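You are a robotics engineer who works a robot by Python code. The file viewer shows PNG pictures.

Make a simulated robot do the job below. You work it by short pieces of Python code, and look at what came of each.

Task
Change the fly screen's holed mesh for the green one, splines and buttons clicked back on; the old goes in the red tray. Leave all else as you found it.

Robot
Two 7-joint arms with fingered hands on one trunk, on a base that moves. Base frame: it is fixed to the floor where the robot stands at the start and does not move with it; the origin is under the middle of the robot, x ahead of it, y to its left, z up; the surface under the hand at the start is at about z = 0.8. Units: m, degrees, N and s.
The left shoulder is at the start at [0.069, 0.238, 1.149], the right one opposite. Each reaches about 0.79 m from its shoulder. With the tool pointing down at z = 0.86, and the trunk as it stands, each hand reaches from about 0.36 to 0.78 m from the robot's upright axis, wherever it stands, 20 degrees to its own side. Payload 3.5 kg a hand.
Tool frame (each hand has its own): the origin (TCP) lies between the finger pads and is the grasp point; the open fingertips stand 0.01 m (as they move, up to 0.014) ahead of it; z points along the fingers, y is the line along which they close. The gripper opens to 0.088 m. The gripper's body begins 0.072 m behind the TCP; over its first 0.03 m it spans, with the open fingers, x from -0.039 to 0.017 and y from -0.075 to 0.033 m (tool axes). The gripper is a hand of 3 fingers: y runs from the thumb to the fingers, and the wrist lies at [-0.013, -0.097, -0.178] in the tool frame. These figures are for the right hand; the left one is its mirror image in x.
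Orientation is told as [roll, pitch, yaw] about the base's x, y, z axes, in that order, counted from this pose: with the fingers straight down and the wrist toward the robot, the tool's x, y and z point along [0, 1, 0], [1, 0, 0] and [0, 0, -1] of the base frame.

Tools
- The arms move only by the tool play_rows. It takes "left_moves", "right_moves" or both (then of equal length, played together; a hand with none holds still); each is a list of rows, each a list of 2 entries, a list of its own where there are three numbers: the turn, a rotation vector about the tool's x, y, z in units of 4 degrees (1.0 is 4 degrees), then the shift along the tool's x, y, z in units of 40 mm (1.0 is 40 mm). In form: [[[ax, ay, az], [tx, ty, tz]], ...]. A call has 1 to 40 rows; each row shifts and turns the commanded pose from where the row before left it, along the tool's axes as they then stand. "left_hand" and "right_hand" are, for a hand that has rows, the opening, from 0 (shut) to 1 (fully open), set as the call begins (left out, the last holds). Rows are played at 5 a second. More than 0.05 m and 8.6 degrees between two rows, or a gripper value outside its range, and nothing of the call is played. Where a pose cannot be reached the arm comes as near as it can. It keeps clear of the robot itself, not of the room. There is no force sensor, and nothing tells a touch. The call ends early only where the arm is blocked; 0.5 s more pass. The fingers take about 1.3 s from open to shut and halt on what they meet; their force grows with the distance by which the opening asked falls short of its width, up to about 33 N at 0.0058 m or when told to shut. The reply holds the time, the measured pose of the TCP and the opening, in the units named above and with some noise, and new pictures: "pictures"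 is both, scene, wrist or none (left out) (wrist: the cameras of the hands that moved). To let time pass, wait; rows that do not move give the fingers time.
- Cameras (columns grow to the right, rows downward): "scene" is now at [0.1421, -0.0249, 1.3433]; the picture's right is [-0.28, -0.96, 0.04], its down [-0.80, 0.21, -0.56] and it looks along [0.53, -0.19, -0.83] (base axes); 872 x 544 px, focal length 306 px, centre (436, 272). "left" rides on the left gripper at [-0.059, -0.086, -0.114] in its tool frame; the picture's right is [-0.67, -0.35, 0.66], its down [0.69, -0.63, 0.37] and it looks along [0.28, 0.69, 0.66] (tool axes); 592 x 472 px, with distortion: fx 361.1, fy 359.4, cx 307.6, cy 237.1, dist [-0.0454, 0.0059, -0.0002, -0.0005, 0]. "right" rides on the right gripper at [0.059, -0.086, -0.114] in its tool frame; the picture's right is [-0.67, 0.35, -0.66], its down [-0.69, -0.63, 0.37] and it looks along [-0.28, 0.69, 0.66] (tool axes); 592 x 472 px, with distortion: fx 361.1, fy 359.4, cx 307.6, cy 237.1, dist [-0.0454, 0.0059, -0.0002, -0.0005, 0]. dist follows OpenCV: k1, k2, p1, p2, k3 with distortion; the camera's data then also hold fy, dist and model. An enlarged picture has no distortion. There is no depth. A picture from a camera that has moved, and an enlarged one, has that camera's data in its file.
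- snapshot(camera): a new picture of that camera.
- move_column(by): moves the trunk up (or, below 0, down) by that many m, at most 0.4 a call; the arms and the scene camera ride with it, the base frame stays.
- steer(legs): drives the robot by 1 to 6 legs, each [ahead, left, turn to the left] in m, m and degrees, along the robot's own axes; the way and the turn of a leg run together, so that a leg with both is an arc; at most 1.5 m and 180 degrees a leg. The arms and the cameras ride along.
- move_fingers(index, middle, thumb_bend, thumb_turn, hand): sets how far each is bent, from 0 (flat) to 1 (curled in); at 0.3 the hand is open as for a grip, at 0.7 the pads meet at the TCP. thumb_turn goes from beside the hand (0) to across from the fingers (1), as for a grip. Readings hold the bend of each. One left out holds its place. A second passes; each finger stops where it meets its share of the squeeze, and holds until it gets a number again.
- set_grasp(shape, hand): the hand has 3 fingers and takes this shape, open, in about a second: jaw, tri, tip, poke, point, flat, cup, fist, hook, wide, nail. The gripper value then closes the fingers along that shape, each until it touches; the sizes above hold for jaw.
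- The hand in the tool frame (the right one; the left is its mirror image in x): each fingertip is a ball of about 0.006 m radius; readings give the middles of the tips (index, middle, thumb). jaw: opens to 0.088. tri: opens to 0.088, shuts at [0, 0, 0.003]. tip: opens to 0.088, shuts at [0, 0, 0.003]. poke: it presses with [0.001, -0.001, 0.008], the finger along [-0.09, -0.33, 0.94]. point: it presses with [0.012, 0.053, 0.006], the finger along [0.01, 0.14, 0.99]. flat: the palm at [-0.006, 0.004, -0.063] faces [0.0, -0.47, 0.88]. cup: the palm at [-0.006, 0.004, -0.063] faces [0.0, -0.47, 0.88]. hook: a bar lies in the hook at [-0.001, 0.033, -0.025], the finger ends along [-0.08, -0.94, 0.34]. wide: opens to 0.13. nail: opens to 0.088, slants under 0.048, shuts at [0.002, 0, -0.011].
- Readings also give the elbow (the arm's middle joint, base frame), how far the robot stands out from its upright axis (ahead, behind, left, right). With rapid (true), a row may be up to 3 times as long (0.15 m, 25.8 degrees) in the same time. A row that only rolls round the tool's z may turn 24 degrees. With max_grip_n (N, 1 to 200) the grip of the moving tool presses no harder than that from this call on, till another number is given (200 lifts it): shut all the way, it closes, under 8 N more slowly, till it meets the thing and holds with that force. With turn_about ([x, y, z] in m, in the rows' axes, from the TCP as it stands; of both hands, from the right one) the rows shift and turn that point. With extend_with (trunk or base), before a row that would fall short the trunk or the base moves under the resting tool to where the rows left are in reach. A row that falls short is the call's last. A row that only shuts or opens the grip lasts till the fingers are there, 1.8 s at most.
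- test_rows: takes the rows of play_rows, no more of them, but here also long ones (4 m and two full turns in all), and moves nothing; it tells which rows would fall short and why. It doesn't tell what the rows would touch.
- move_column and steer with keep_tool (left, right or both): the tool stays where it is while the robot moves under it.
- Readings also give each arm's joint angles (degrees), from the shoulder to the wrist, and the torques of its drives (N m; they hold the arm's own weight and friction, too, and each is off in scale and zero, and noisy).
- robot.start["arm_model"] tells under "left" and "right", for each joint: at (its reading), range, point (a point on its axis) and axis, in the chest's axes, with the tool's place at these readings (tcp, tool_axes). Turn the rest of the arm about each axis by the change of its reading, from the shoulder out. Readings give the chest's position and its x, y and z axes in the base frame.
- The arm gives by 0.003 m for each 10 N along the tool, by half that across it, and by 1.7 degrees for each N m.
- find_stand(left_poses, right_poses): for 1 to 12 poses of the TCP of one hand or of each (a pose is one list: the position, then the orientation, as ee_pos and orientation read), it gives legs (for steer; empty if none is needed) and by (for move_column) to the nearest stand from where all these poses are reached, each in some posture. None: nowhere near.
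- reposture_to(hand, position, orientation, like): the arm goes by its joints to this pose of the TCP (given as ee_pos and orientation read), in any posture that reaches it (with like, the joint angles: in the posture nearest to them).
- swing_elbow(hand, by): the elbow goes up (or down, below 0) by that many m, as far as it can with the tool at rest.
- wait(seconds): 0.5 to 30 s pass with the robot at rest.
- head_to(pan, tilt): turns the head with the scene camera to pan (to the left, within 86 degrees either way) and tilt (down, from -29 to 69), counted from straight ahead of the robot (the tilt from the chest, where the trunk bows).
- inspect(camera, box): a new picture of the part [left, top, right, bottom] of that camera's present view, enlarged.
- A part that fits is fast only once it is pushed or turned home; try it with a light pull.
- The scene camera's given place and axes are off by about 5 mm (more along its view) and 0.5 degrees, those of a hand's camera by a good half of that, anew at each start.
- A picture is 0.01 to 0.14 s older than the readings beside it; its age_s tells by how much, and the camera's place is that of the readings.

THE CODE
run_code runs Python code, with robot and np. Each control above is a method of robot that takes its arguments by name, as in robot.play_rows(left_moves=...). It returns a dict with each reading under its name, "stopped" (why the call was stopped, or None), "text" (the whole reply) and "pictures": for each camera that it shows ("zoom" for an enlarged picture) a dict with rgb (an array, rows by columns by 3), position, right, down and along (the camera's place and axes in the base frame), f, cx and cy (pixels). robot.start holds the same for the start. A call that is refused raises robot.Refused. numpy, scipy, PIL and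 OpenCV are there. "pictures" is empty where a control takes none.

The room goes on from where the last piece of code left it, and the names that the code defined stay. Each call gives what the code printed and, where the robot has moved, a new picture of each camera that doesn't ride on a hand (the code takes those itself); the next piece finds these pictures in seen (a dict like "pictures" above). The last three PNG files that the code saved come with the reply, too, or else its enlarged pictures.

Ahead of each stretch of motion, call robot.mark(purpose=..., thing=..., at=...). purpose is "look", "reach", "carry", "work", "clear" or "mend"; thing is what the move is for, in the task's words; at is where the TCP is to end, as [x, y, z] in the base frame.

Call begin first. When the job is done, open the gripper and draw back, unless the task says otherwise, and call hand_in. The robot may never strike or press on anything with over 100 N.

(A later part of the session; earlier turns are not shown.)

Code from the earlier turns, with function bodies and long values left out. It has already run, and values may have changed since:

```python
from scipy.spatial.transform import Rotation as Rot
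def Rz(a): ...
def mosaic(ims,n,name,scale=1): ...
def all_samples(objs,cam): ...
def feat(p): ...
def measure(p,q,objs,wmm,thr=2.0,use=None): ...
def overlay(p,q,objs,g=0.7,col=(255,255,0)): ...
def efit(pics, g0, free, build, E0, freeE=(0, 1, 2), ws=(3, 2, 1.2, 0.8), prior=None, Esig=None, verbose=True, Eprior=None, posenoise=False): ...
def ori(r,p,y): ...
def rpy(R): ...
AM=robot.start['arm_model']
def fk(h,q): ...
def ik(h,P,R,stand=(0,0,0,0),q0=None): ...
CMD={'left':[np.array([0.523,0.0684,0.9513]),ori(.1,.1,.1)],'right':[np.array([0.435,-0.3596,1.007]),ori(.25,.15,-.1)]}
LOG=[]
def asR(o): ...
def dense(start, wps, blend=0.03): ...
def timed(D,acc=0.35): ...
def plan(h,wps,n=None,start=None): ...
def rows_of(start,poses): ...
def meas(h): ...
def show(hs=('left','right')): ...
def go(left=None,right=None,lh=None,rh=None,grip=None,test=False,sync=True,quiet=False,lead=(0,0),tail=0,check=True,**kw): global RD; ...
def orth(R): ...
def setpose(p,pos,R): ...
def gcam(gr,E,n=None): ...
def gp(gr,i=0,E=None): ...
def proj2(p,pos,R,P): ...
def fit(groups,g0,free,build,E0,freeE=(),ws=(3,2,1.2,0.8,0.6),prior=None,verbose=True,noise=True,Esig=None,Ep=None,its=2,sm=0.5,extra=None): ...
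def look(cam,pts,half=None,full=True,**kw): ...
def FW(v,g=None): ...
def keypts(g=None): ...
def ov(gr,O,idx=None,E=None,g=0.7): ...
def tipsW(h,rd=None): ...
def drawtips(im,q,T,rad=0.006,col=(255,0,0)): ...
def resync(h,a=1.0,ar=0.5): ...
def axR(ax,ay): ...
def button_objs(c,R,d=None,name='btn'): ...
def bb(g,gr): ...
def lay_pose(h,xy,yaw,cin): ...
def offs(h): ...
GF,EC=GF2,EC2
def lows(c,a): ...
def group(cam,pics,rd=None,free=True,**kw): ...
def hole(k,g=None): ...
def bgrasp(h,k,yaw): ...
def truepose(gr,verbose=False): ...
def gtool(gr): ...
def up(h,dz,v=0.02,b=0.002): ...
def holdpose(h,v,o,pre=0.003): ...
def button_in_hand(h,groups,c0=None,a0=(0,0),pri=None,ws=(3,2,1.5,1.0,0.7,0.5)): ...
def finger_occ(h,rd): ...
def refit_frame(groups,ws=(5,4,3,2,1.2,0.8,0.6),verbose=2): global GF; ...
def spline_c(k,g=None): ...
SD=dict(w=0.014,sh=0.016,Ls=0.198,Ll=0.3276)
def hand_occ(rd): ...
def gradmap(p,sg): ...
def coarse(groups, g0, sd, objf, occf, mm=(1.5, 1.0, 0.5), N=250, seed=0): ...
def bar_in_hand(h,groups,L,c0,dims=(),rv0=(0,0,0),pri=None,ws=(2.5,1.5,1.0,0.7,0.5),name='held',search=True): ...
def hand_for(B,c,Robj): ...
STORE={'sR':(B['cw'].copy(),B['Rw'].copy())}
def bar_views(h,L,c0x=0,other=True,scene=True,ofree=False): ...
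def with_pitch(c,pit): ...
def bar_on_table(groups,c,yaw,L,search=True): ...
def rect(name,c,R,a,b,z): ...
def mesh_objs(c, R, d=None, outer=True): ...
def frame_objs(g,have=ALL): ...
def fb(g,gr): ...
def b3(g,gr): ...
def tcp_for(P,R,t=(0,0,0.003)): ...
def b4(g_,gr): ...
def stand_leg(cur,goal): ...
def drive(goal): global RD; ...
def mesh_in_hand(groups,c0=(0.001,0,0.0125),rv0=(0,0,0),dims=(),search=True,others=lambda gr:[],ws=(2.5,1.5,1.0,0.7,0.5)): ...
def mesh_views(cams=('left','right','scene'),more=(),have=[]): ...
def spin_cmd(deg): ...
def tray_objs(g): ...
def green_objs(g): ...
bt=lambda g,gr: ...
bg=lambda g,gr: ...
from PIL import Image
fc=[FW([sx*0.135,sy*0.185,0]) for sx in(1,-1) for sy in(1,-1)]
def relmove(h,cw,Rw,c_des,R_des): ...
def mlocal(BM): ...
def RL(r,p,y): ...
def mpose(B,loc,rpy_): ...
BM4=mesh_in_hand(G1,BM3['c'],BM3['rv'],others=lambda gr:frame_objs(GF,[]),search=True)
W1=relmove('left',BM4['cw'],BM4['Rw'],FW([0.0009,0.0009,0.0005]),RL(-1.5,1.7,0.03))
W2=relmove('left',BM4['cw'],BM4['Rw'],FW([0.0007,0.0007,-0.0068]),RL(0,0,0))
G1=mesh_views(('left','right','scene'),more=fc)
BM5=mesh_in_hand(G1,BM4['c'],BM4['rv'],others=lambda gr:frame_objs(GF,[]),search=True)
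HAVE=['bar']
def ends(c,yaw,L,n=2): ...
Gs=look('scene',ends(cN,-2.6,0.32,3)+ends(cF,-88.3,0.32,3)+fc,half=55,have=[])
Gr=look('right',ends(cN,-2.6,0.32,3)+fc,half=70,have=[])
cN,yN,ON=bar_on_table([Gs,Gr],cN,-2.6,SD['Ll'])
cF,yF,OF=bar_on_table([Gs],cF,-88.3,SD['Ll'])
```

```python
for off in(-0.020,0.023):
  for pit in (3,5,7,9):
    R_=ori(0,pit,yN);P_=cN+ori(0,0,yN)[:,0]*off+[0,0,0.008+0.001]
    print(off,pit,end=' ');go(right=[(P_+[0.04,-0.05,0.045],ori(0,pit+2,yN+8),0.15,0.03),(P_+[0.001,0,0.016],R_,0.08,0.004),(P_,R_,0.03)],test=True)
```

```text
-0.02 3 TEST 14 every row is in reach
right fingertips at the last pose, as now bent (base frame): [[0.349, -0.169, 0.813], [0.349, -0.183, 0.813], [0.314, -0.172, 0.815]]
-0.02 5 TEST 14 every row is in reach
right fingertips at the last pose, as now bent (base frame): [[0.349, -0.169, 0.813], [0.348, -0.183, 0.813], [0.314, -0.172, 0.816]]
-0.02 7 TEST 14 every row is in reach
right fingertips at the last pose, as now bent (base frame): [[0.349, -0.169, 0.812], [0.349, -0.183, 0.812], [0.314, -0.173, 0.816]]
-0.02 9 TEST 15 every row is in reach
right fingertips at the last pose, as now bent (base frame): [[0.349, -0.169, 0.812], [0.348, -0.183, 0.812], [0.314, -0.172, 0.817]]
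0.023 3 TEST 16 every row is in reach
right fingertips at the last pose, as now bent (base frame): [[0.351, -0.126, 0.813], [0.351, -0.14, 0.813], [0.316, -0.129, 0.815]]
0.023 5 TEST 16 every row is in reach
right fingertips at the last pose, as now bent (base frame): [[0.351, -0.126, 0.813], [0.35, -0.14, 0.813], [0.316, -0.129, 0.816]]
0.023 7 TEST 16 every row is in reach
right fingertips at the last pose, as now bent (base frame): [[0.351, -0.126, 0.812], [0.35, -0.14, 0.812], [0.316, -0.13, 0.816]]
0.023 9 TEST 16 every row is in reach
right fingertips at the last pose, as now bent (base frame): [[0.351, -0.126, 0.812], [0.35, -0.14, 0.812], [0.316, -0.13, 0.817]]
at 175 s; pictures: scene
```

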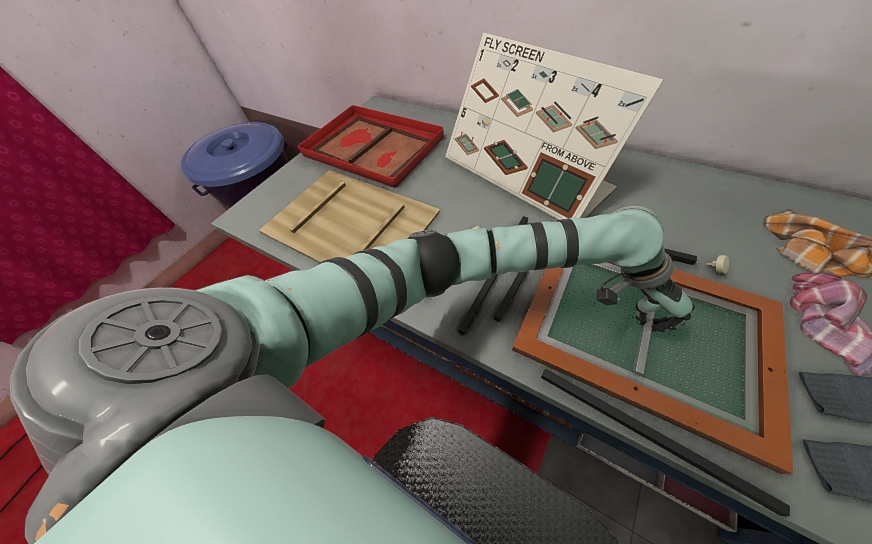

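```python
robot.mark(purpose='work',thing='green mesh',at=[float(v) for v in CMD['left'][0]+[-0.0006,-0.0007,-0.002]])
go(left=[(CMD['left'][0]+[-0.0006,-0.0007,-0.0003],CMD['left'][1],0.006,0.0002),(CMD['left'][0]+[-0.0006,-0.0007,-0.0022],CMD['left'][1],0.01)])
RN=ori(0,5,yN);PN=cN+ori(0,0,yN)[:,0]*0.023+[0,0,0.008+0.0015]
RFs=ori(0,-8,yF);PFs=cF+ori(0,0,yF)[:,0]*0.016+[0,0,0.008+0.001]
robot.mark(purpose='reach',thing='long splines',at=[float(v) for v in PN])
pL,RLh=CMD['left']
go(left=[(pL+[0,0,0.003],RLh,0.006,0.0005),(pL+[0,0.002,0.045],RLh,0.08,0.02),(PFs+[0,-0.02,0.045],RFs,0.16,0.02),(PFs+[0,0,0.018],RFs,0.06)],
   right=[(PN+[0.04,-0.05,0.045],ori(0,7,yN+8),0.15,0.03),(PN+[0.001,0,0.016],RN,0.08)],lh=0.3,lead=(2,0),sync=False)
Gs=look('scene',ends(cN,yN,0.32,3)+ends(cF,yF,0.32,3)+fc,half=55,have=['bar'])
Gr=look('right',ends(cN,yN,0.32,5)+fc,half=80,have=['bar'])
Gl=look('left',ends(cF,yF,0.32,5)+fc,half=80,have=['bar'])
refit_frame([Gs,Gr,Gl],ws=(2,1.2,0.8,0.6))
cN,yN,ON=bar_on_table([Gs,Gr,Gl],cN,yN,SD['Ll'],search=False);cF,yF,OF=bar_on_table([Gs,Gl],cF,yF,SD['Ll'],search=False)
for h,gr,c_,y_ in(('right',Gr,cN,yN),('left',Gl,cF,yF)):
    p,R=gtool(gr);print(h,'true-cmd',np.round((p-CMD[h][0])*1000,1),np.round(np.degrees(Rot.from_matrix(R@CMD[h][1].T).as_rotvec()),2),'spline',c_,y_,'in level axes',ori(0,0,y_).T@(c_-p))
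mosaic(ov(Gr,ON+fb(GF,Gr))[:3]+ov(Gl,OF+fb(GF,Gl))[:3],3,'m7.png')
```

```text
t 176.2 rows 2
left pos [ 0.5071 -0.1173  0.8247] rpy [1.6, -1.8, -86.4] err mm [ 1.5 -2.1  3.7] deg [-0.2  0.1  0.1] w 0.0074 
   q [65.3, 10.1, -51.1, 65.5, 88.9, -70.2, -15.5] elb [0.3319, 0.2158, 0.9956] 
   tq [12.65, 0.18, 4.12, 1.3, 0.34, 0.09, 0.24] tips [[-0.0043, 0.0084, 0.0031], [0.0088, 0.0088, 0.0031], [0.0002, -0.0114, 0.0027]]
t 180.9 rows 18
left pos [0.5159 0.1694 0.8331] rpy [0.2, -8.2, -88.7] err mm [-0.4 -0.9 -1.2] deg [-0.2 -0.2  0.2] w 0.0272 
   q [45.7, 44.7, -33.5, 81.7, 120.6, -84.4, -40.0] elb [0.262, 0.4135, 0.9912] 
   tq [11.46, 6.77, 5.85, 0.87, 0.32, 0.23, 0.25] tips [[-0.0044, 0.0191, 0.0029], [0.0093, 0.019, 0.0028], [0.0003, -0.0206, 0.0022]]
right pos [ 0.3344 -0.1297  0.8333] rpy [-0.2, 5.1, -2.5] err mm [-0.3  1.2  0.5] deg [-0.2  0.1  0.1] w 0.0235 
   q [36.3, 46.2, -57.9, 141.9, 63.3, -129.6, 127.9] elb [0.2137, -0.4182, 0.9599] 
   tq [6.29, 4.27, 4.49, 2.7, -0.12, -0.17, -0.07] tips [[0.0053, 0.0171, 0.0026], [-0.0098, 0.0172, 0.0028], [0.0004, -0.0184, 0.0036]]
n [703, 384, 476] med|e| [0.13, 0.13, 0.3]
cx=0.5080(0.0004) cy=-0.1171(0.0004) yaw=0.0473(0.0010)
scene [-0.3   0.08  0.1 ] [-0.01  0.05  0.01]
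right [ 0.12 -0.28  0.02] [-0.01  0.04  0.03]
left [ 0.47  0.13 -1.18] [-0.06  0.06 -0.03]
frame moved mm [-0.3 -0.6] deg 0.06
n [749, 467, 386] med|e| [0.12, 0.11, 0.21]
x=0.3321(0.0001) y=-0.1545(0.0002) yaw=-0.0452(0.0007)
n [840, 474] med|e| [0.18, 0.17]
x=0.5000(0.0003) y=0.1697(0.0001) yaw=-1.5514(0.0009)
right true-cmd [0.1 0.1 0.3] [-0.16  0.15  0.08] spline [ 0.3321 -0.1545  0.8073] -2.5896598207332953 in level axes [-0.0237 -0.0016  0.0258]
left true-cmd [ 0.4 -0.6 -1.8] [-0.33 -0.12  0.17] spline [0.5    0.1697 0.8073] -88.88716409641566 in level axes [-0.0166 -0.0004  0.0252]
at 181 s; pictures: scene, m7.png
```

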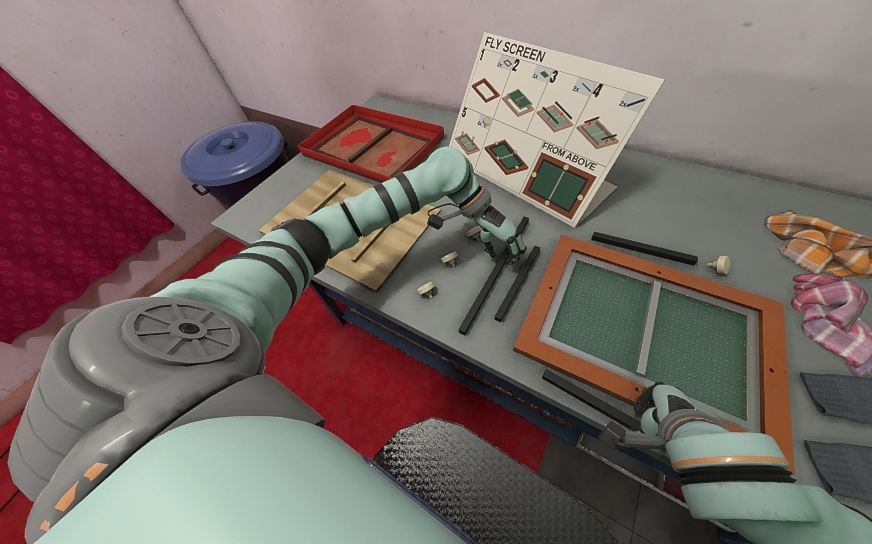

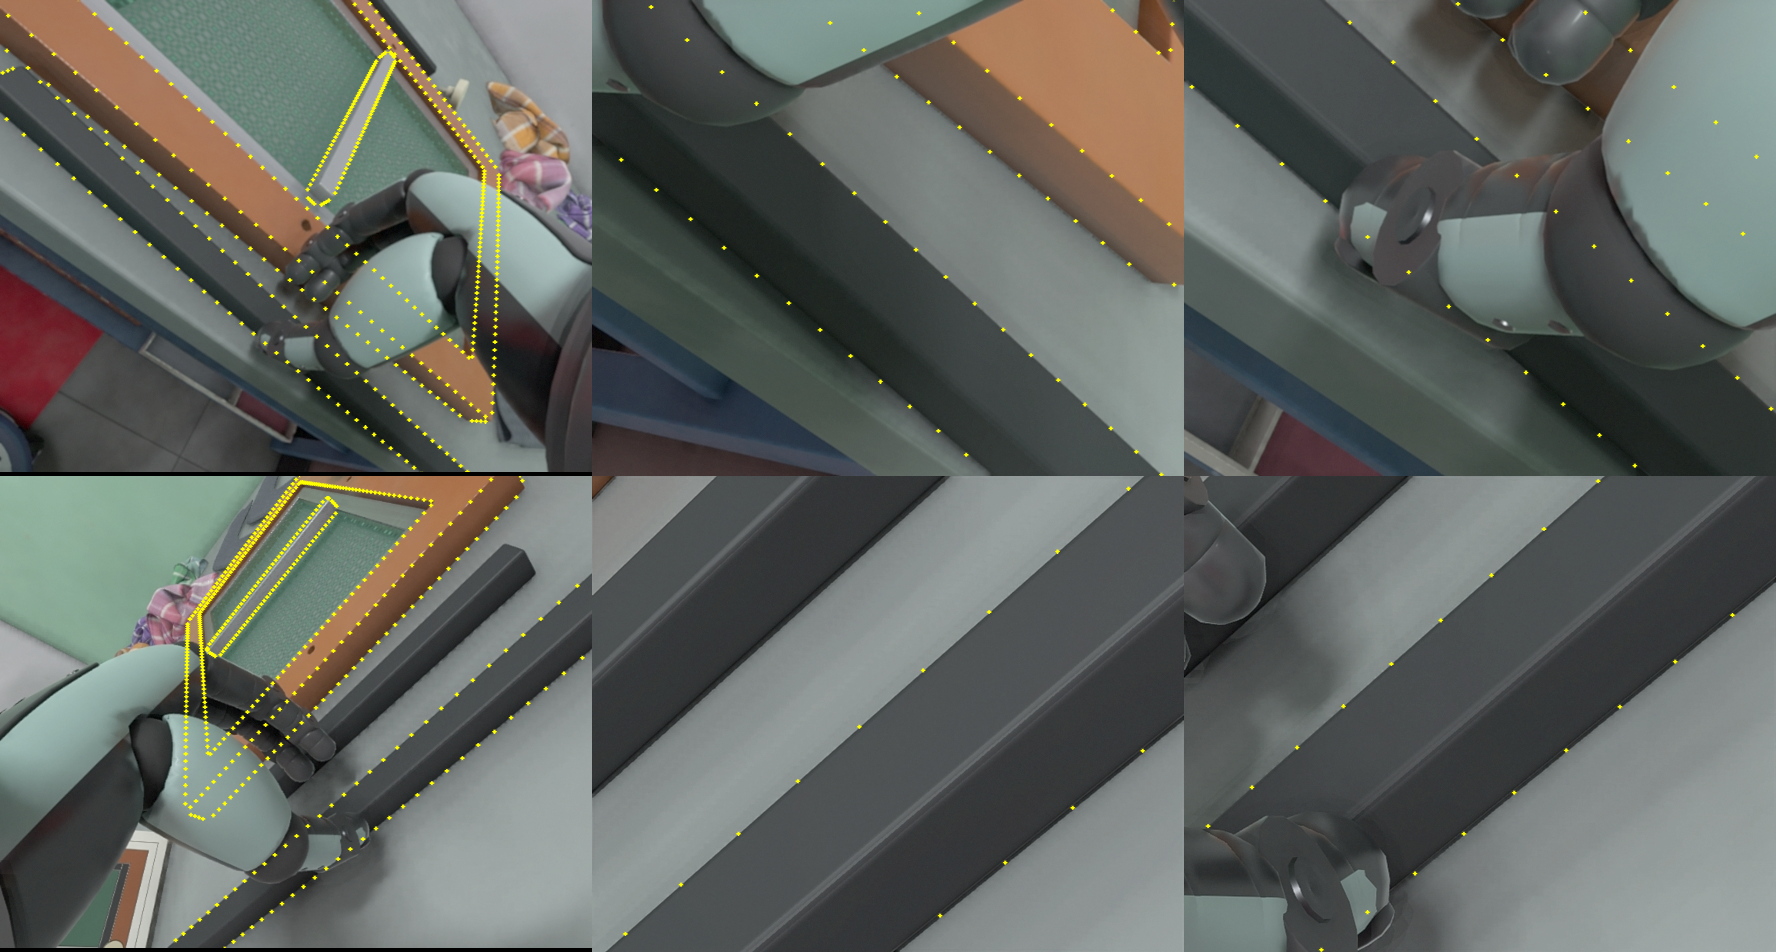

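```python
Pg=CMD['right'][0]+[-0.0009,-0.0003,-0.0163]
go(right=[(Pg,RN,0.04)])
go(right=[],rh=0.09,tail=4)
# nominal in-hand pose
Rob=ori(0,0,yN);p_=CMD['right'][0]
BN0=dict(c=RN.T@(cN-p_),R=RN.T@Rob);print(BN0['c'])
fy=np.degrees(GF['yaw'])
Pt,Rt_=hand_for(BN0,spline_c('sN')+[0.002,0.003,0.045],ori(-2,0,fy))
print(Pt,rpy(Rt_))
robot.mark(purpose='carry',thing='near long spline',at=[float(v) for v in Pt-[0,0,0.045]])
go(right=[(Pg+[0.001,0,0.02],ori(-1,7,yN),0.06,0.006),(Pg+[0.025,0.01,0.045],ori(-3,8,yN+1.5),0.1,0.015),(Pt,Rt_,0.1)])
Gb=bar_views('right',SD['Ll'],-0.0237)
BN=bar_in_hand('right',Gb,SD['Ll'],BN0['c'],rv0=Rot.from_matrix(BN0['R']).as_rotvec()+[0,0.05,0])
print(BN['c'],np.degrees(BN['rv']))
mosaic(ov(Gb[0],BN['O'])[:3]+ov(Gb[1],BN['O'])[:3]+ov(Gb[2],BN['O'])[1:4],3,'m8.png')
```

```text
t 182.0 rows 3
right pos [ 0.3343 -0.1308  0.8217] rpy [-0.4, 4.1, -2.5] err mm [0.5 0.4 5.2] deg [-0.4 -0.9  0.1] w 0.0236 
   q [35.0, 46.4, -59.4, 140.9, 58.1, -126.3, 125.7] elb [0.2111, -0.4194, 0.9556] 
   tq [1.42, 4.8, 0.4, -0.79, 1.51, 0.35, -0.02] tips [[0.0053, 0.0171, 0.0026], [-0.0095, 0.0155, 0.0029], [0.0004, -0.0184, 0.0036]]
t 183.9 rows 4
right pos [ 0.3325 -0.1309  0.8171] rpy [-0.2, 4.9, -2.5] err mm [-1.3  0.3  0.6] deg [-0.2 -0.1  0.1] w 0.0113 
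   q [34.7, 46.6, -59.6, 140.4, 58.0, -125.1, 125.2] elb [0.2081, -0.4202, 0.9519] 
   tq [5.5, 4.95, 4.03, 1.89, -0.26, -0.26, -0.06] tips [[0.0051, 0.0117, 0.0033], [-0.0089, 0.0112, 0.002], [0.0001, -0.0101, 0.0022]]
[-0.0233  0.0002  0.0092]
[ 0.403  -0.0955  0.8735] [-2.0076  4.9973  2.5467]
t 185.9 rows 8
right pos [ 0.4041 -0.0942  0.8739] rpy [-2.2, 5.3, 2.5] err mm [1.1 1.3 0.4] deg [-0.2  0.3 -0. ] w 0.0114 
   q [48.4, 39.4, -51.8, 130.8, 75.7, -131.5, 120.1] elb [0.272, -0.3761, 0.9787] 
   tq [8.91, 3.19, 5.49, 1.91, -0.23, -0.21, -0.06] tips [[0.0038, 0.0116, 0.0035], [-0.0083, 0.0104, 0.0036], [0.0001, -0.0101, 0.0022]]
n [286, 418, 713] med|e| [0.08, 0.2, 0.13]
x=-0.0223(0.0003) y=-0.0003(0.0005) z=0.0110(0.0007) ax=-0.1086(0.0239) ay=0.0353(0.0050) az=0.0433(0.0034)
centre [ 0.4032 -0.1184  0.8641] long axis [-0.0028  1.     -0.0047] up [-0.0178  0.0047  0.9998] true-cmd [ 0.5 -0.1  0.8]
[-0.0223 -0.0003  0.011 ] [-6.2221  2.0198  2.4809]
at 186 s; pictures: scene
```

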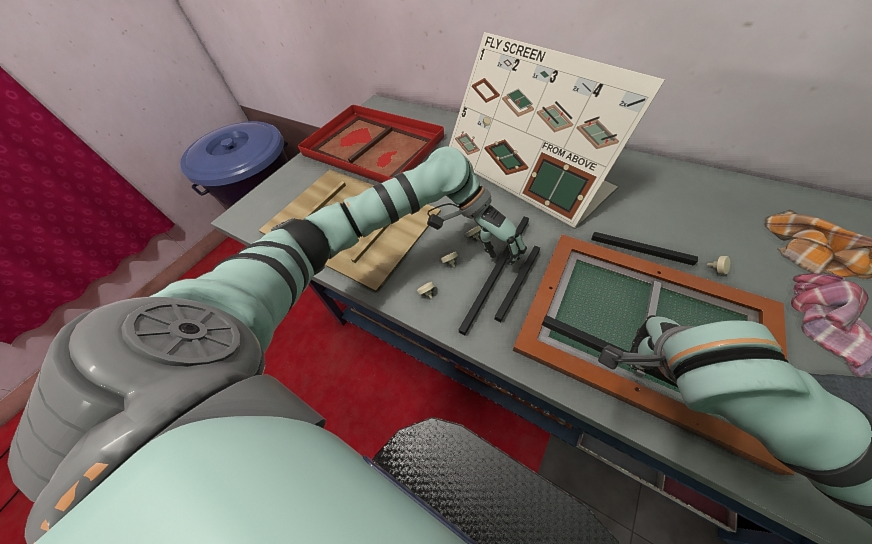

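View /workdir/runs/start0/m8.png

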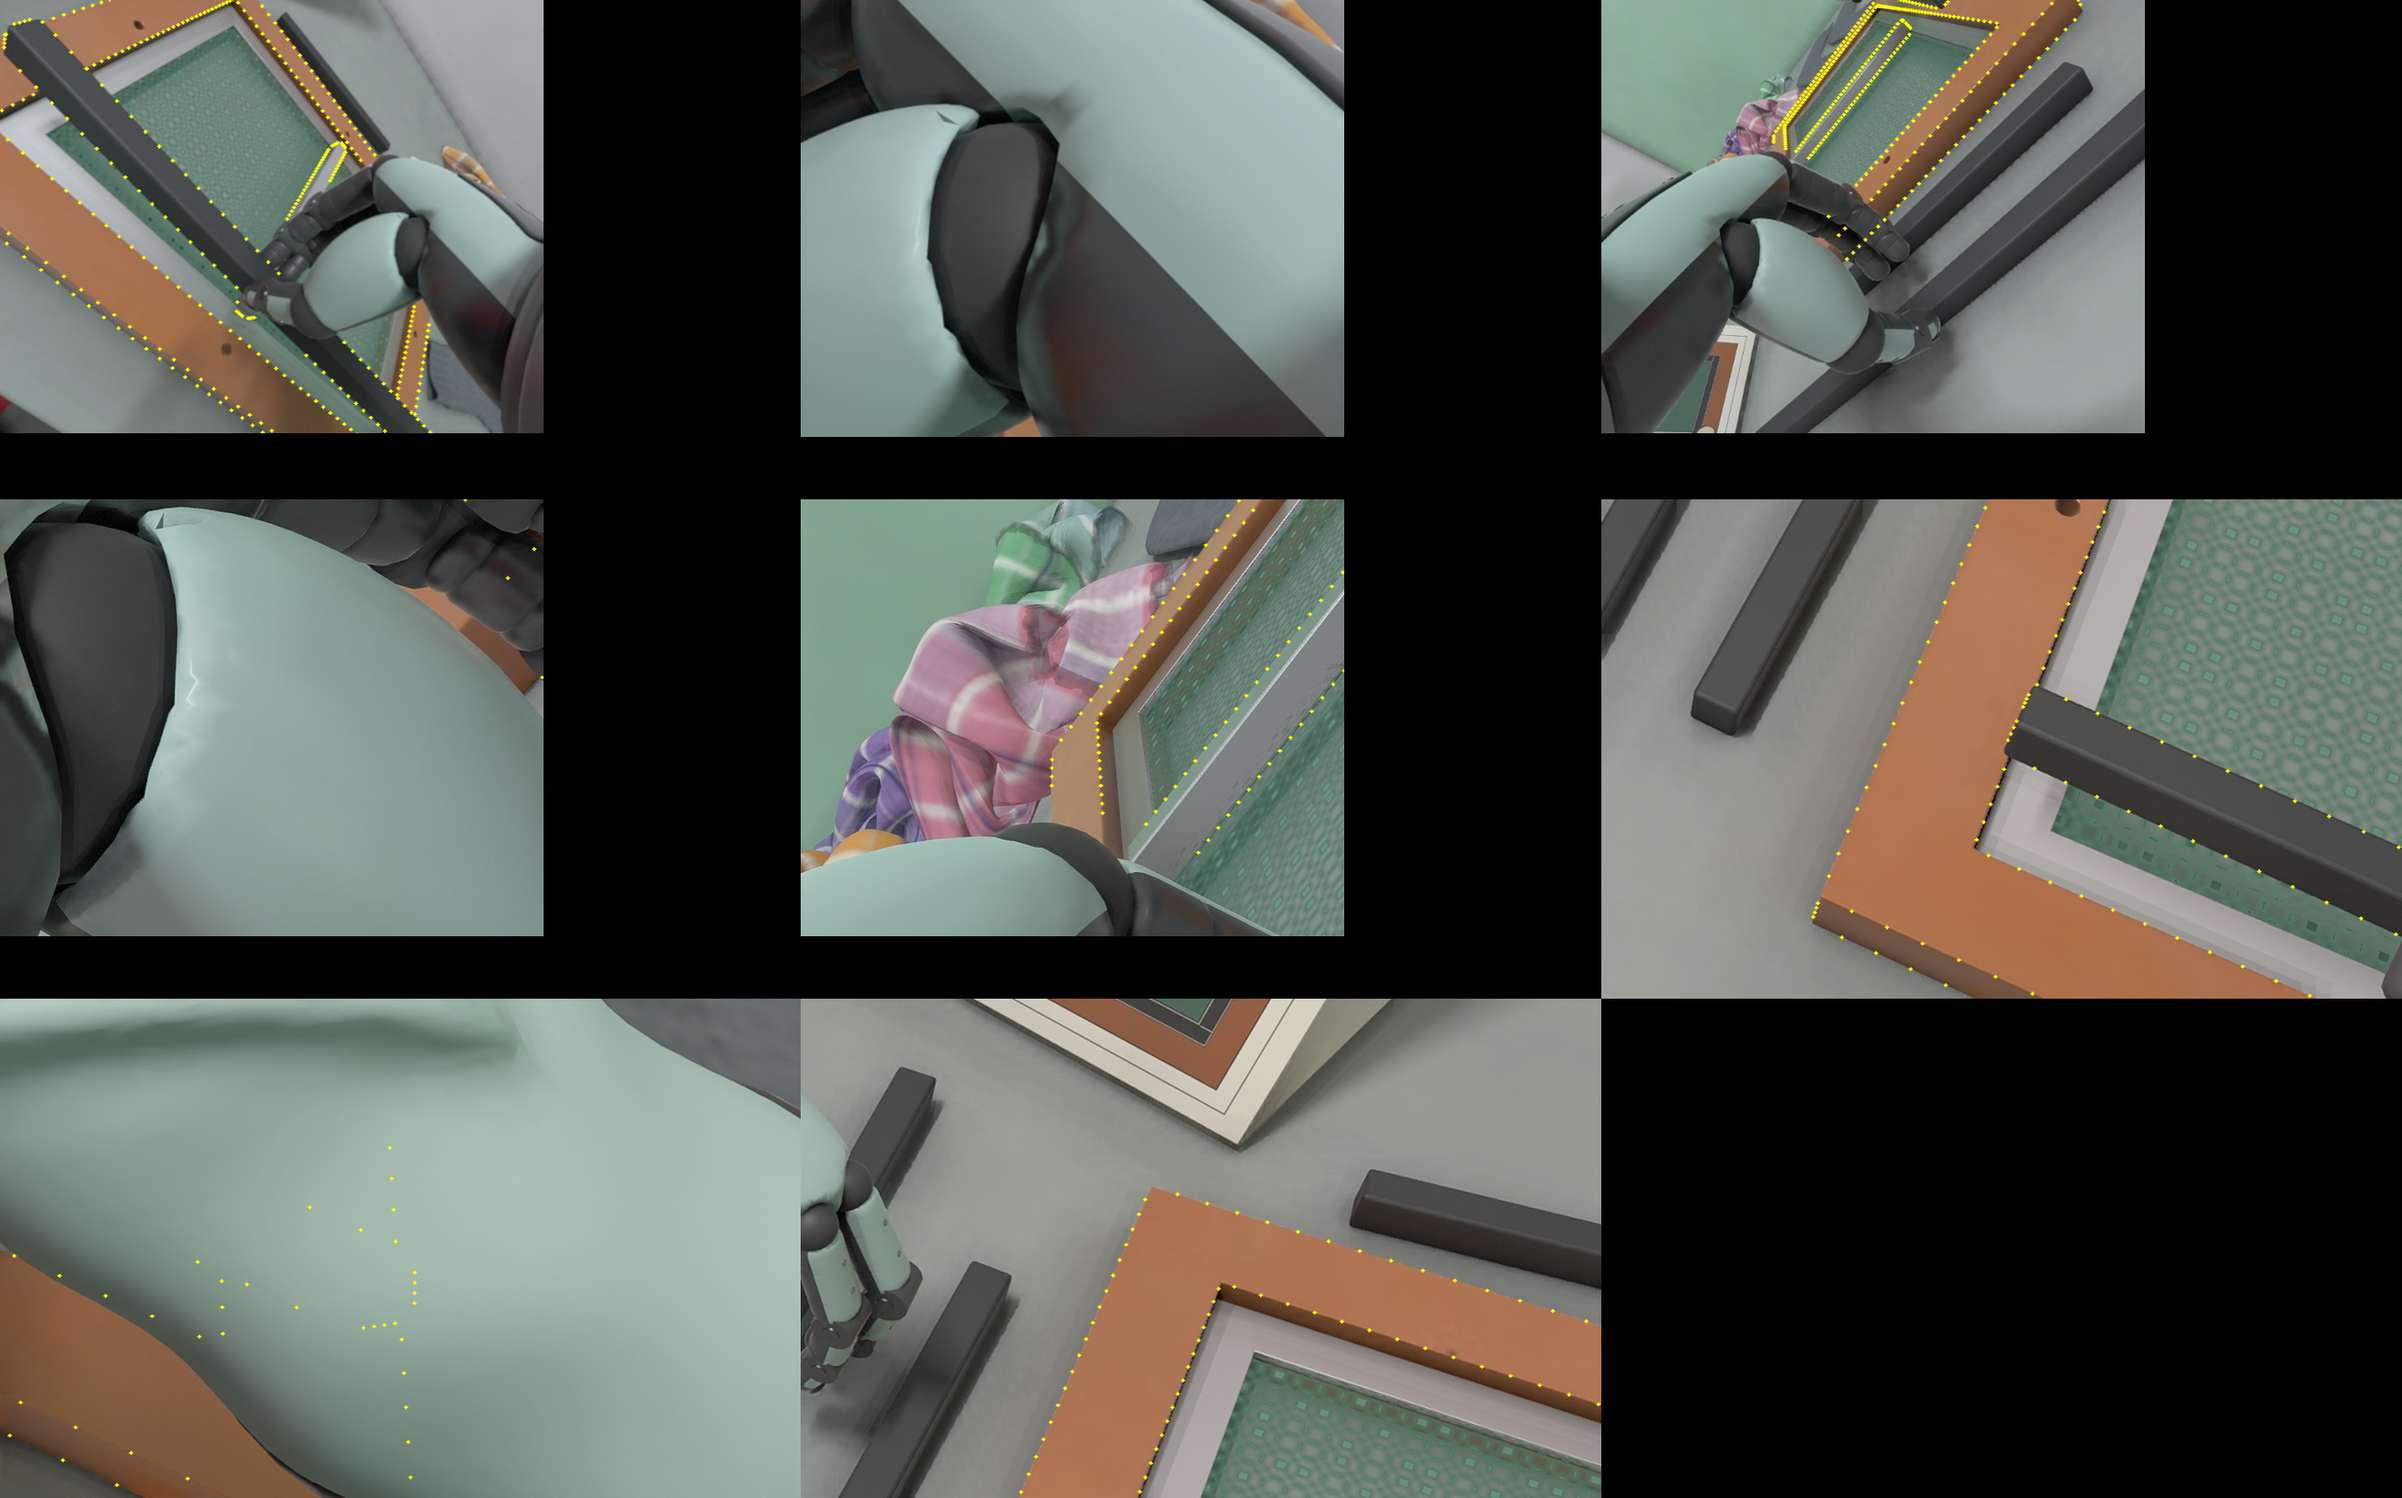

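```python
def bviews(h,B,L,cams,n=6):
    p,R=meas(h);c=p+R@B['c'];a=(R@B['R'])[:,0];pts=[c+a*s*(L/2-0.008) for s in np.linspace(-1,1,n)]
    cor=[FW([sx*0.125,sy*0.175,0]) for sx in(1,-1) for sy in(1,-1)]
    return [look(cam,pts+cor,half=45 if cam=='scene' else 80 if cam==h else 60,have=HAVE[:],free=(cam==h)) for cam in cams]
def slocal(B,L):
    Rf=Rz(GF['yaw']);c=Rf.T@(B['cw']-FW([0,0,0]));Rl=Rf.T@B['Rw'];a=Rl[:,0];dn=Rl[:,2]
    lng=abs(a[1])>0.7;i,j=(0,1) if lng else (1,0);s=np.sign(c[i]);w,e=(GF['ra'],GF['rb']) if lng else (GF['rb'],GF['a']-0.014)
    if a[j]<0:a=-a
    print('centre mm',np.round(c*1000,1),'tilt(+end up)',round(np.degrees(a[2]),2),'yaw(+end out)',round(np.degrees(a[i]*s),2),'twist(bottom out)',round(np.degrees(dn[i]*s),1))
    for t in(-1,0,1):
        q=c+a*t*L/2+dn*0.008;print('  end',t,'side gap',round((w-s*q[i]-0.007)*1000,1),'end gap',round((e-t*q[j])*1000,1) if t else '-','bottom z',round(q[2]*1000,1))
def bmeas(h,B,L,cams,search=True,frame=True):
    G=bviews(h,B,L,cams)
    if frame: refit_frame(G,ws=(2,1.2,0.8,0.6),verbose=False)
    Bn=bar_in_hand(h,G,L,B['c'],rv0=B['rv'],search=search);Bn['G']=G;Bn['cmd']=[CMD[h][0].copy(),CMD[h][1].copy()]
    print('in hand',np.round(Bn['c']*1000,1),np.round(np.degrees(Bn['rv']),1));slocal(Bn,L);return Bn
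def small(ims,n,name,w=560):
    ims=[np.asarray(i) for i in ims];h=int(w*0.8);M=Image.new('RGB',(w*n,h*((len(ims)+n-1)//n)))
    for k,i in enumerate(ims):
        I=Image.fromarray(i);I.thumbnail((w-4,h-4));M.paste(I,(w*(k%n),h*(k//n)))
    M.save(name)
BN=bmeas('right',BN,SD['Ll'],('right','scene','left'),search=False)
small(ov(BN['G'][0],BN['O'])[:6]+ov(BN['G'][1],BN['O'])[4:7],3,'m8.png')
```

```text
frame moved mm [0.1 0. ] deg -0.05
n [448, 755, 396] med|e| [0.08, 0.12, 0.21]
x=-0.0221(0.0002) y=0.0001(0.0005) z=0.0114(0.0006) ax=-0.0834(0.0195) ay=0.0359(0.0046) az=0.0424(0.0032)
centre [ 0.4037 -0.1183  0.8638] long axis [-0.0031  1.     -0.004 ] up [0.0077 0.004  1.    ] true-cmd [ 0.6 -0.2  0.8]
in hand [-22.1   0.1  11.4] [-4.8  2.1  2.4]
centre mm [-104.4    3.6   45.1] tilt(+end up) -0.23 yaw(+end out) -2.48 twist(bottom out) 0.5
  end -1 side gap -4.3 end gap 4.6 bottom z 37.8
  end 0 side gap 2.8 end gap - bottom z 37.1
  end 1 side gap 9.9 end gap -2.7 bottom z 36.5
at 186 s; pictures: m8.png
```

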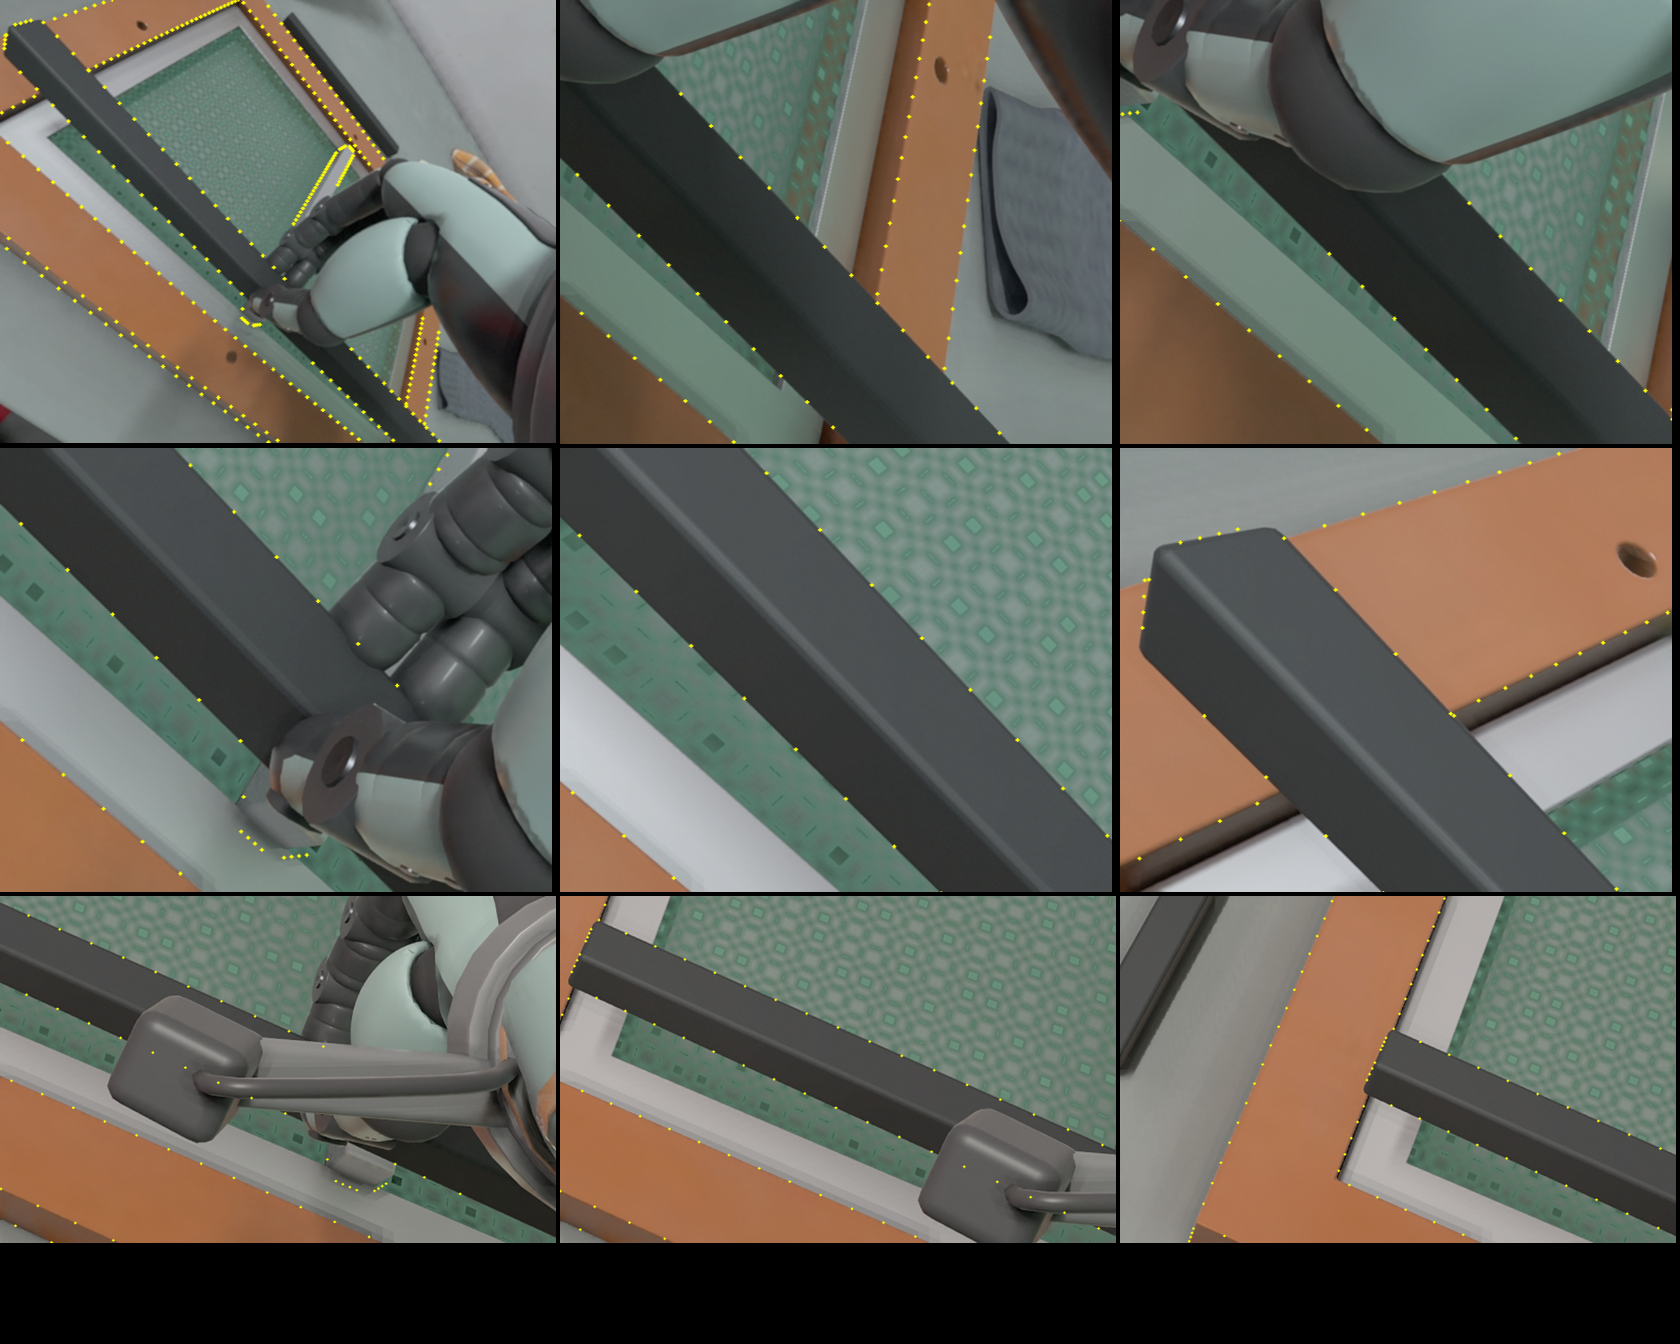

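```python
def starget(B,gap,along,zb,tilt=0,yaw=0):
    # gap to the recess wall, shift along, height of the bottom (mm, at the middle); tilt: + end up, yaw: + end outward (deg)
    Rf=Rz(GF['yaw']);c=Rf.T@(B['cw']-FW([0,0,0]));a0=(Rf.T@B['Rw'])[:,0]
    lng=abs(a0[1])>0.7;i,j=(0,1) if lng else (1,0);s=np.sign(c[i]);w=GF['ra'] if lng else GF['rb']
    a=np.zeros(3);a[j]=1;a[i]=s*np.radians(yaw);a[2]=np.radians(tilt);a/=np.linalg.norm(a);a*=np.sign(a0[j])
    dn=np.array([0,0,-1.]);dn-=a*(a@dn);dn/=np.linalg.norm(dn);Rl=np.c_[a,np.cross(dn,a),dn]
    q=np.zeros(3);q[i]=s*(w-0.007-gap/1000);q[j]=along/1000;q[2]=zb/1000
    return FW(q-0.008*dn),Rf@Rl
def sway(B,*a,**k):
    c,R=starget(B,*a,**k);dR=R@B['Rw'].T;p,Rh=B['cmd'];return c+dR@(p-B['cw']),dR@Rh
Wa=sway(BN,2.0,3,18,tilt=2.2,yaw=0.8);Wb=sway(BN,1.5,2.5,6.0,tilt=2.7,yaw=0.8)
print(Wb[0],rpy(Wb[1]))
go(right=[(*Wa,0.05,0.006),(*Wb,0.03)])
BN=bmeas('right',BN,SD['Ll'],('right','scene'),frame=False)
small(ov(BN['G'][0],BN['O'])[:6]+ov(BN['G'][1],BN['O'])[4:7],3,'m8.png')
```

```text
[ 0.4003 -0.0977  0.8435] [0.9059 4.4269 6.0564]
t 187.3 rows 5
right pos [ 0.401  -0.0969  0.8446] rpy [0.8, 4.5, 6.0] err mm [0.7 0.8 1.1] deg [-0.1  0.1 -0. ] w 0.0114 
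   q [42.1, 41.3, -52.0, 130.1, 62.6, -116.7, 107.6] elb [0.2471, -0.39, 0.9598] 
   tq [8.71, 3.19, 4.86, 2.05, -0.11, -0.21, -0.01] tips [[0.0038, 0.0116, 0.0035], [-0.0083, 0.0104, 0.0036], [0.0001, -0.0101, 0.0022]]
n [384, 746] med|e| [0.06, 0.1]
x=-0.0220(0.0002) y=0.0003(0.0005) z=0.0120(0.0006) ax=-0.0655(0.0181) ay=0.0424(0.0046) az=0.0427(0.0034)
centre [ 0.4019 -0.12    0.8312] long axis [-0.0588  0.9968  0.0545] up [ 0.0174 -0.0536  0.9984] true-cmd [-0.1 -0.5  0.1]
in hand [-22.    0.3  12. ] [-3.8  2.4  2.4]
centre mm [-106.3    2.    12.6] tilt(+end up) 3.12 yaw(+end out) 0.72 twist(bottom out) 0.9
  end -1 side gap 2.9 end gap 3.5 bottom z -4.3
  end 0 side gap 0.9 end gap - bottom z 4.6
  end 1 side gap -1.2 end gap -1.4 bottom z 13.6
at 187 s; pictures: scene, m8.png
```

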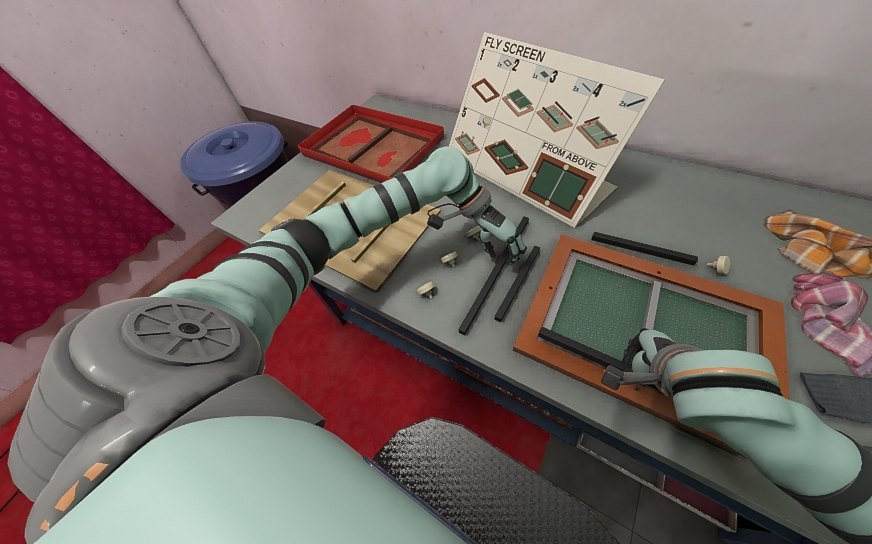

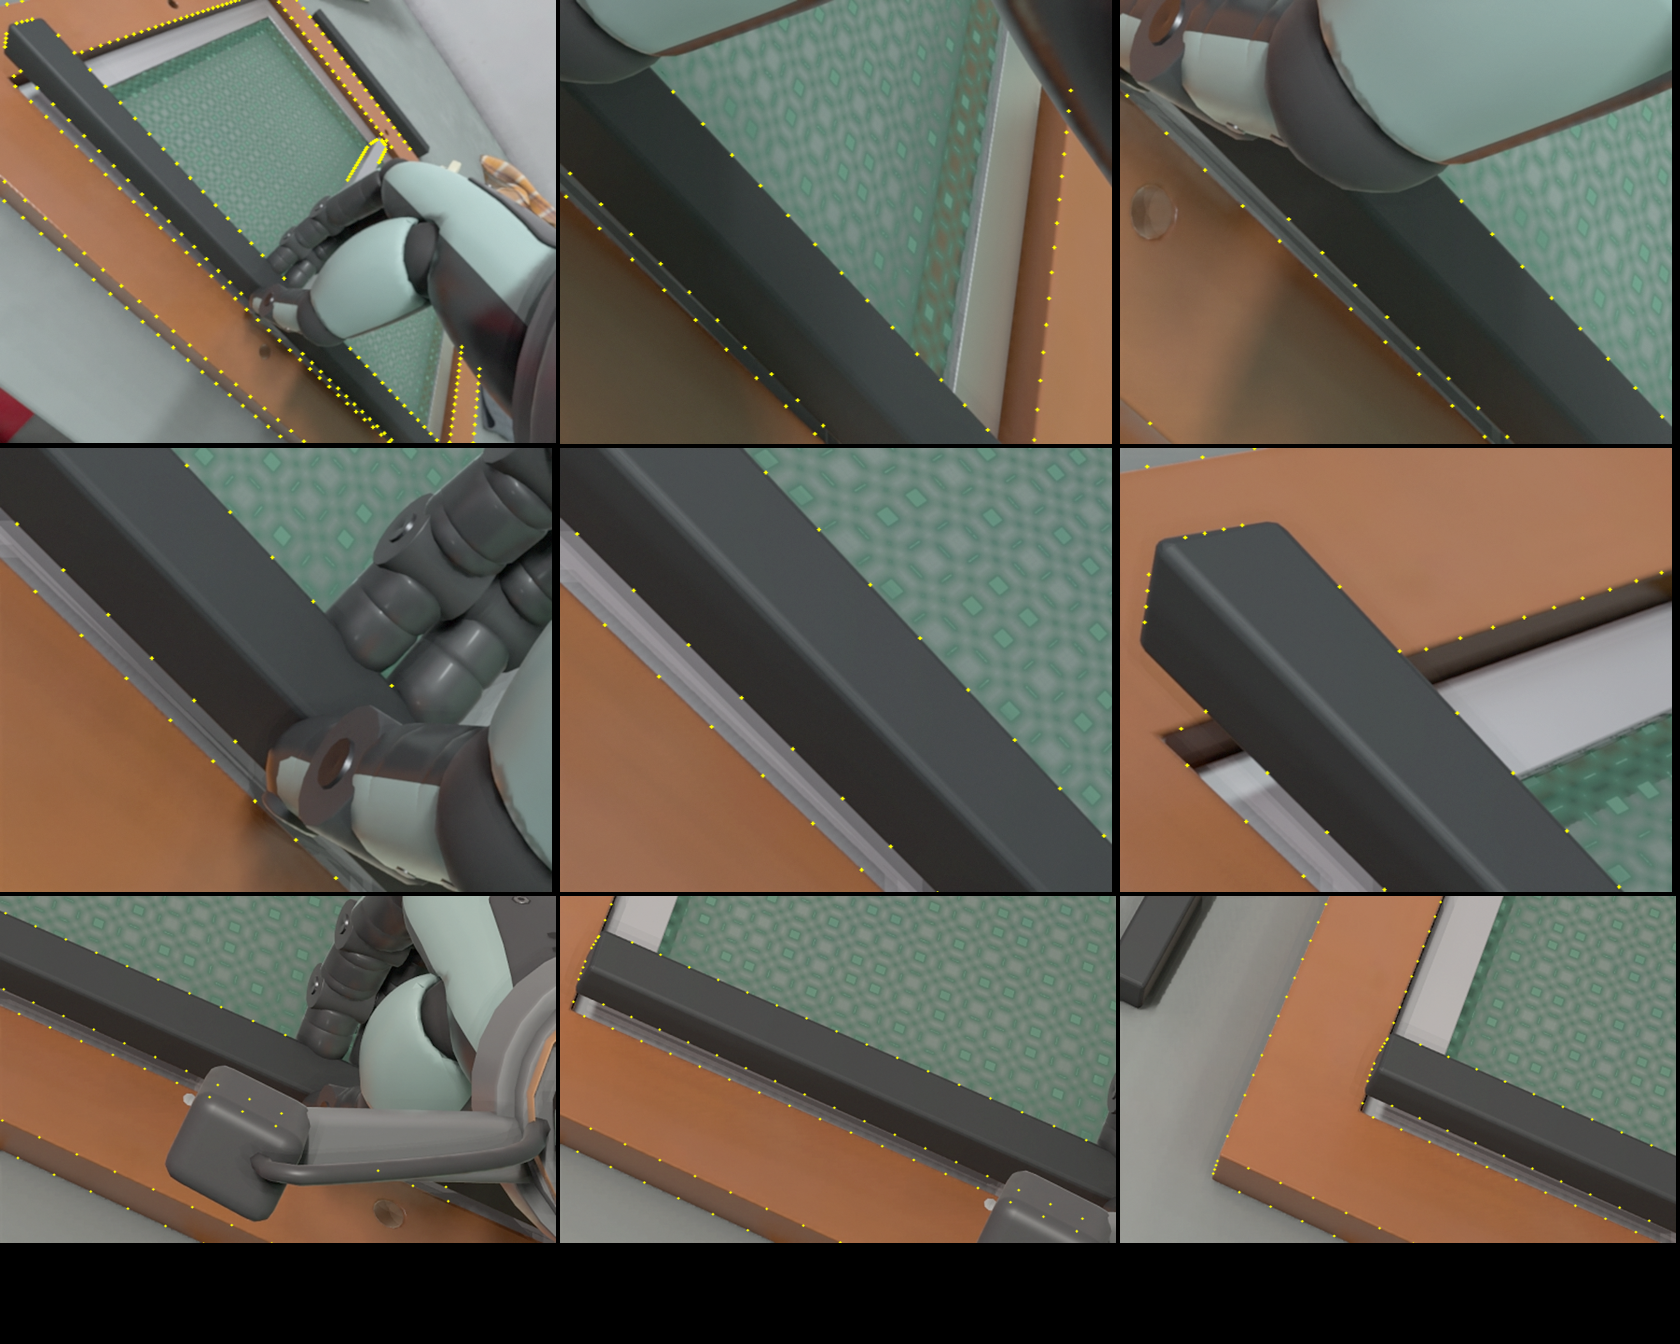

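```python
Wa=sway(BN,1.3,-0.5,2.5,tilt=2.5,yaw=0.0);Wb=sway(BN,1.1,-0.7,-2.8,tilt=0.9,yaw=-0.05);Wc=sway(BN,0.8,-0.2,-6.3,tilt=0,yaw=0)
go(right=[(*Wa,0.01,0.0004),(*Wb,0.014,0.0004),(*Wc,0.014)])
BN=bmeas('right',BN,SD['Ll'],('right','scene'),frame=True)
small(ov(BN['G'][0],BN['O'])[:6]+ov(BN['G'][1],BN['O'])[4:7],3,'m8.png')
```

```text
t 189.4 rows 9
right pos [ 0.4007 -0.0995  0.8333] rpy [-2.3, 3.5, 4.9] err mm [ 0.4 -0.2  2. ] deg [-0.  -0.3 -0.2] w 0.0114 
   q [41.7, 39.9, -54.4, 128.9, 59.8, -119.4, 109.0] elb [0.2456, -0.3841, 0.9543] 
   tq [8.67, 3.52, 4.99, 1.96, -0.12, -0.47, -0.07] tips [[0.0056, 0.0106, 0.0036], [-0.0072, 0.0107, 0.0028], [0.0001, -0.0101, 0.0022]]
frame moved mm [0.4 0.1] deg 0.01
n [342, 767] med|e| [0.08, 0.12]
x=-0.0207(0.0002) y=0.0021(0.0003) z=0.0134(0.0004) ax=-0.2081(0.0150) ay=0.0389(0.0036) az=0.0388(0.0023)
centre [ 0.404  -0.1211  0.8194] long axis [-0.0515  0.9987  0.0006] up [-0.1469 -0.0082  0.9891] true-cmd [ 0.5 -0.8  0.7]
in hand [-20.7   2.1  13.4] [-11.9   2.2   2.2]
centre mm [-104.6    0.7    0.8] tilt(+end up) 0.03 yaw(+end out) 0.28 twist(bottom out) -8.4
  end -1 side gap 4.7 end gap 1.5 bottom z -7.2
  end 0 side gap 3.9 end gap - bottom z -7.1
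  end 1 side gap 3.1 end gap 0.0 bottom z -7.1
at 189 s; pictures: scene, m8.png
```

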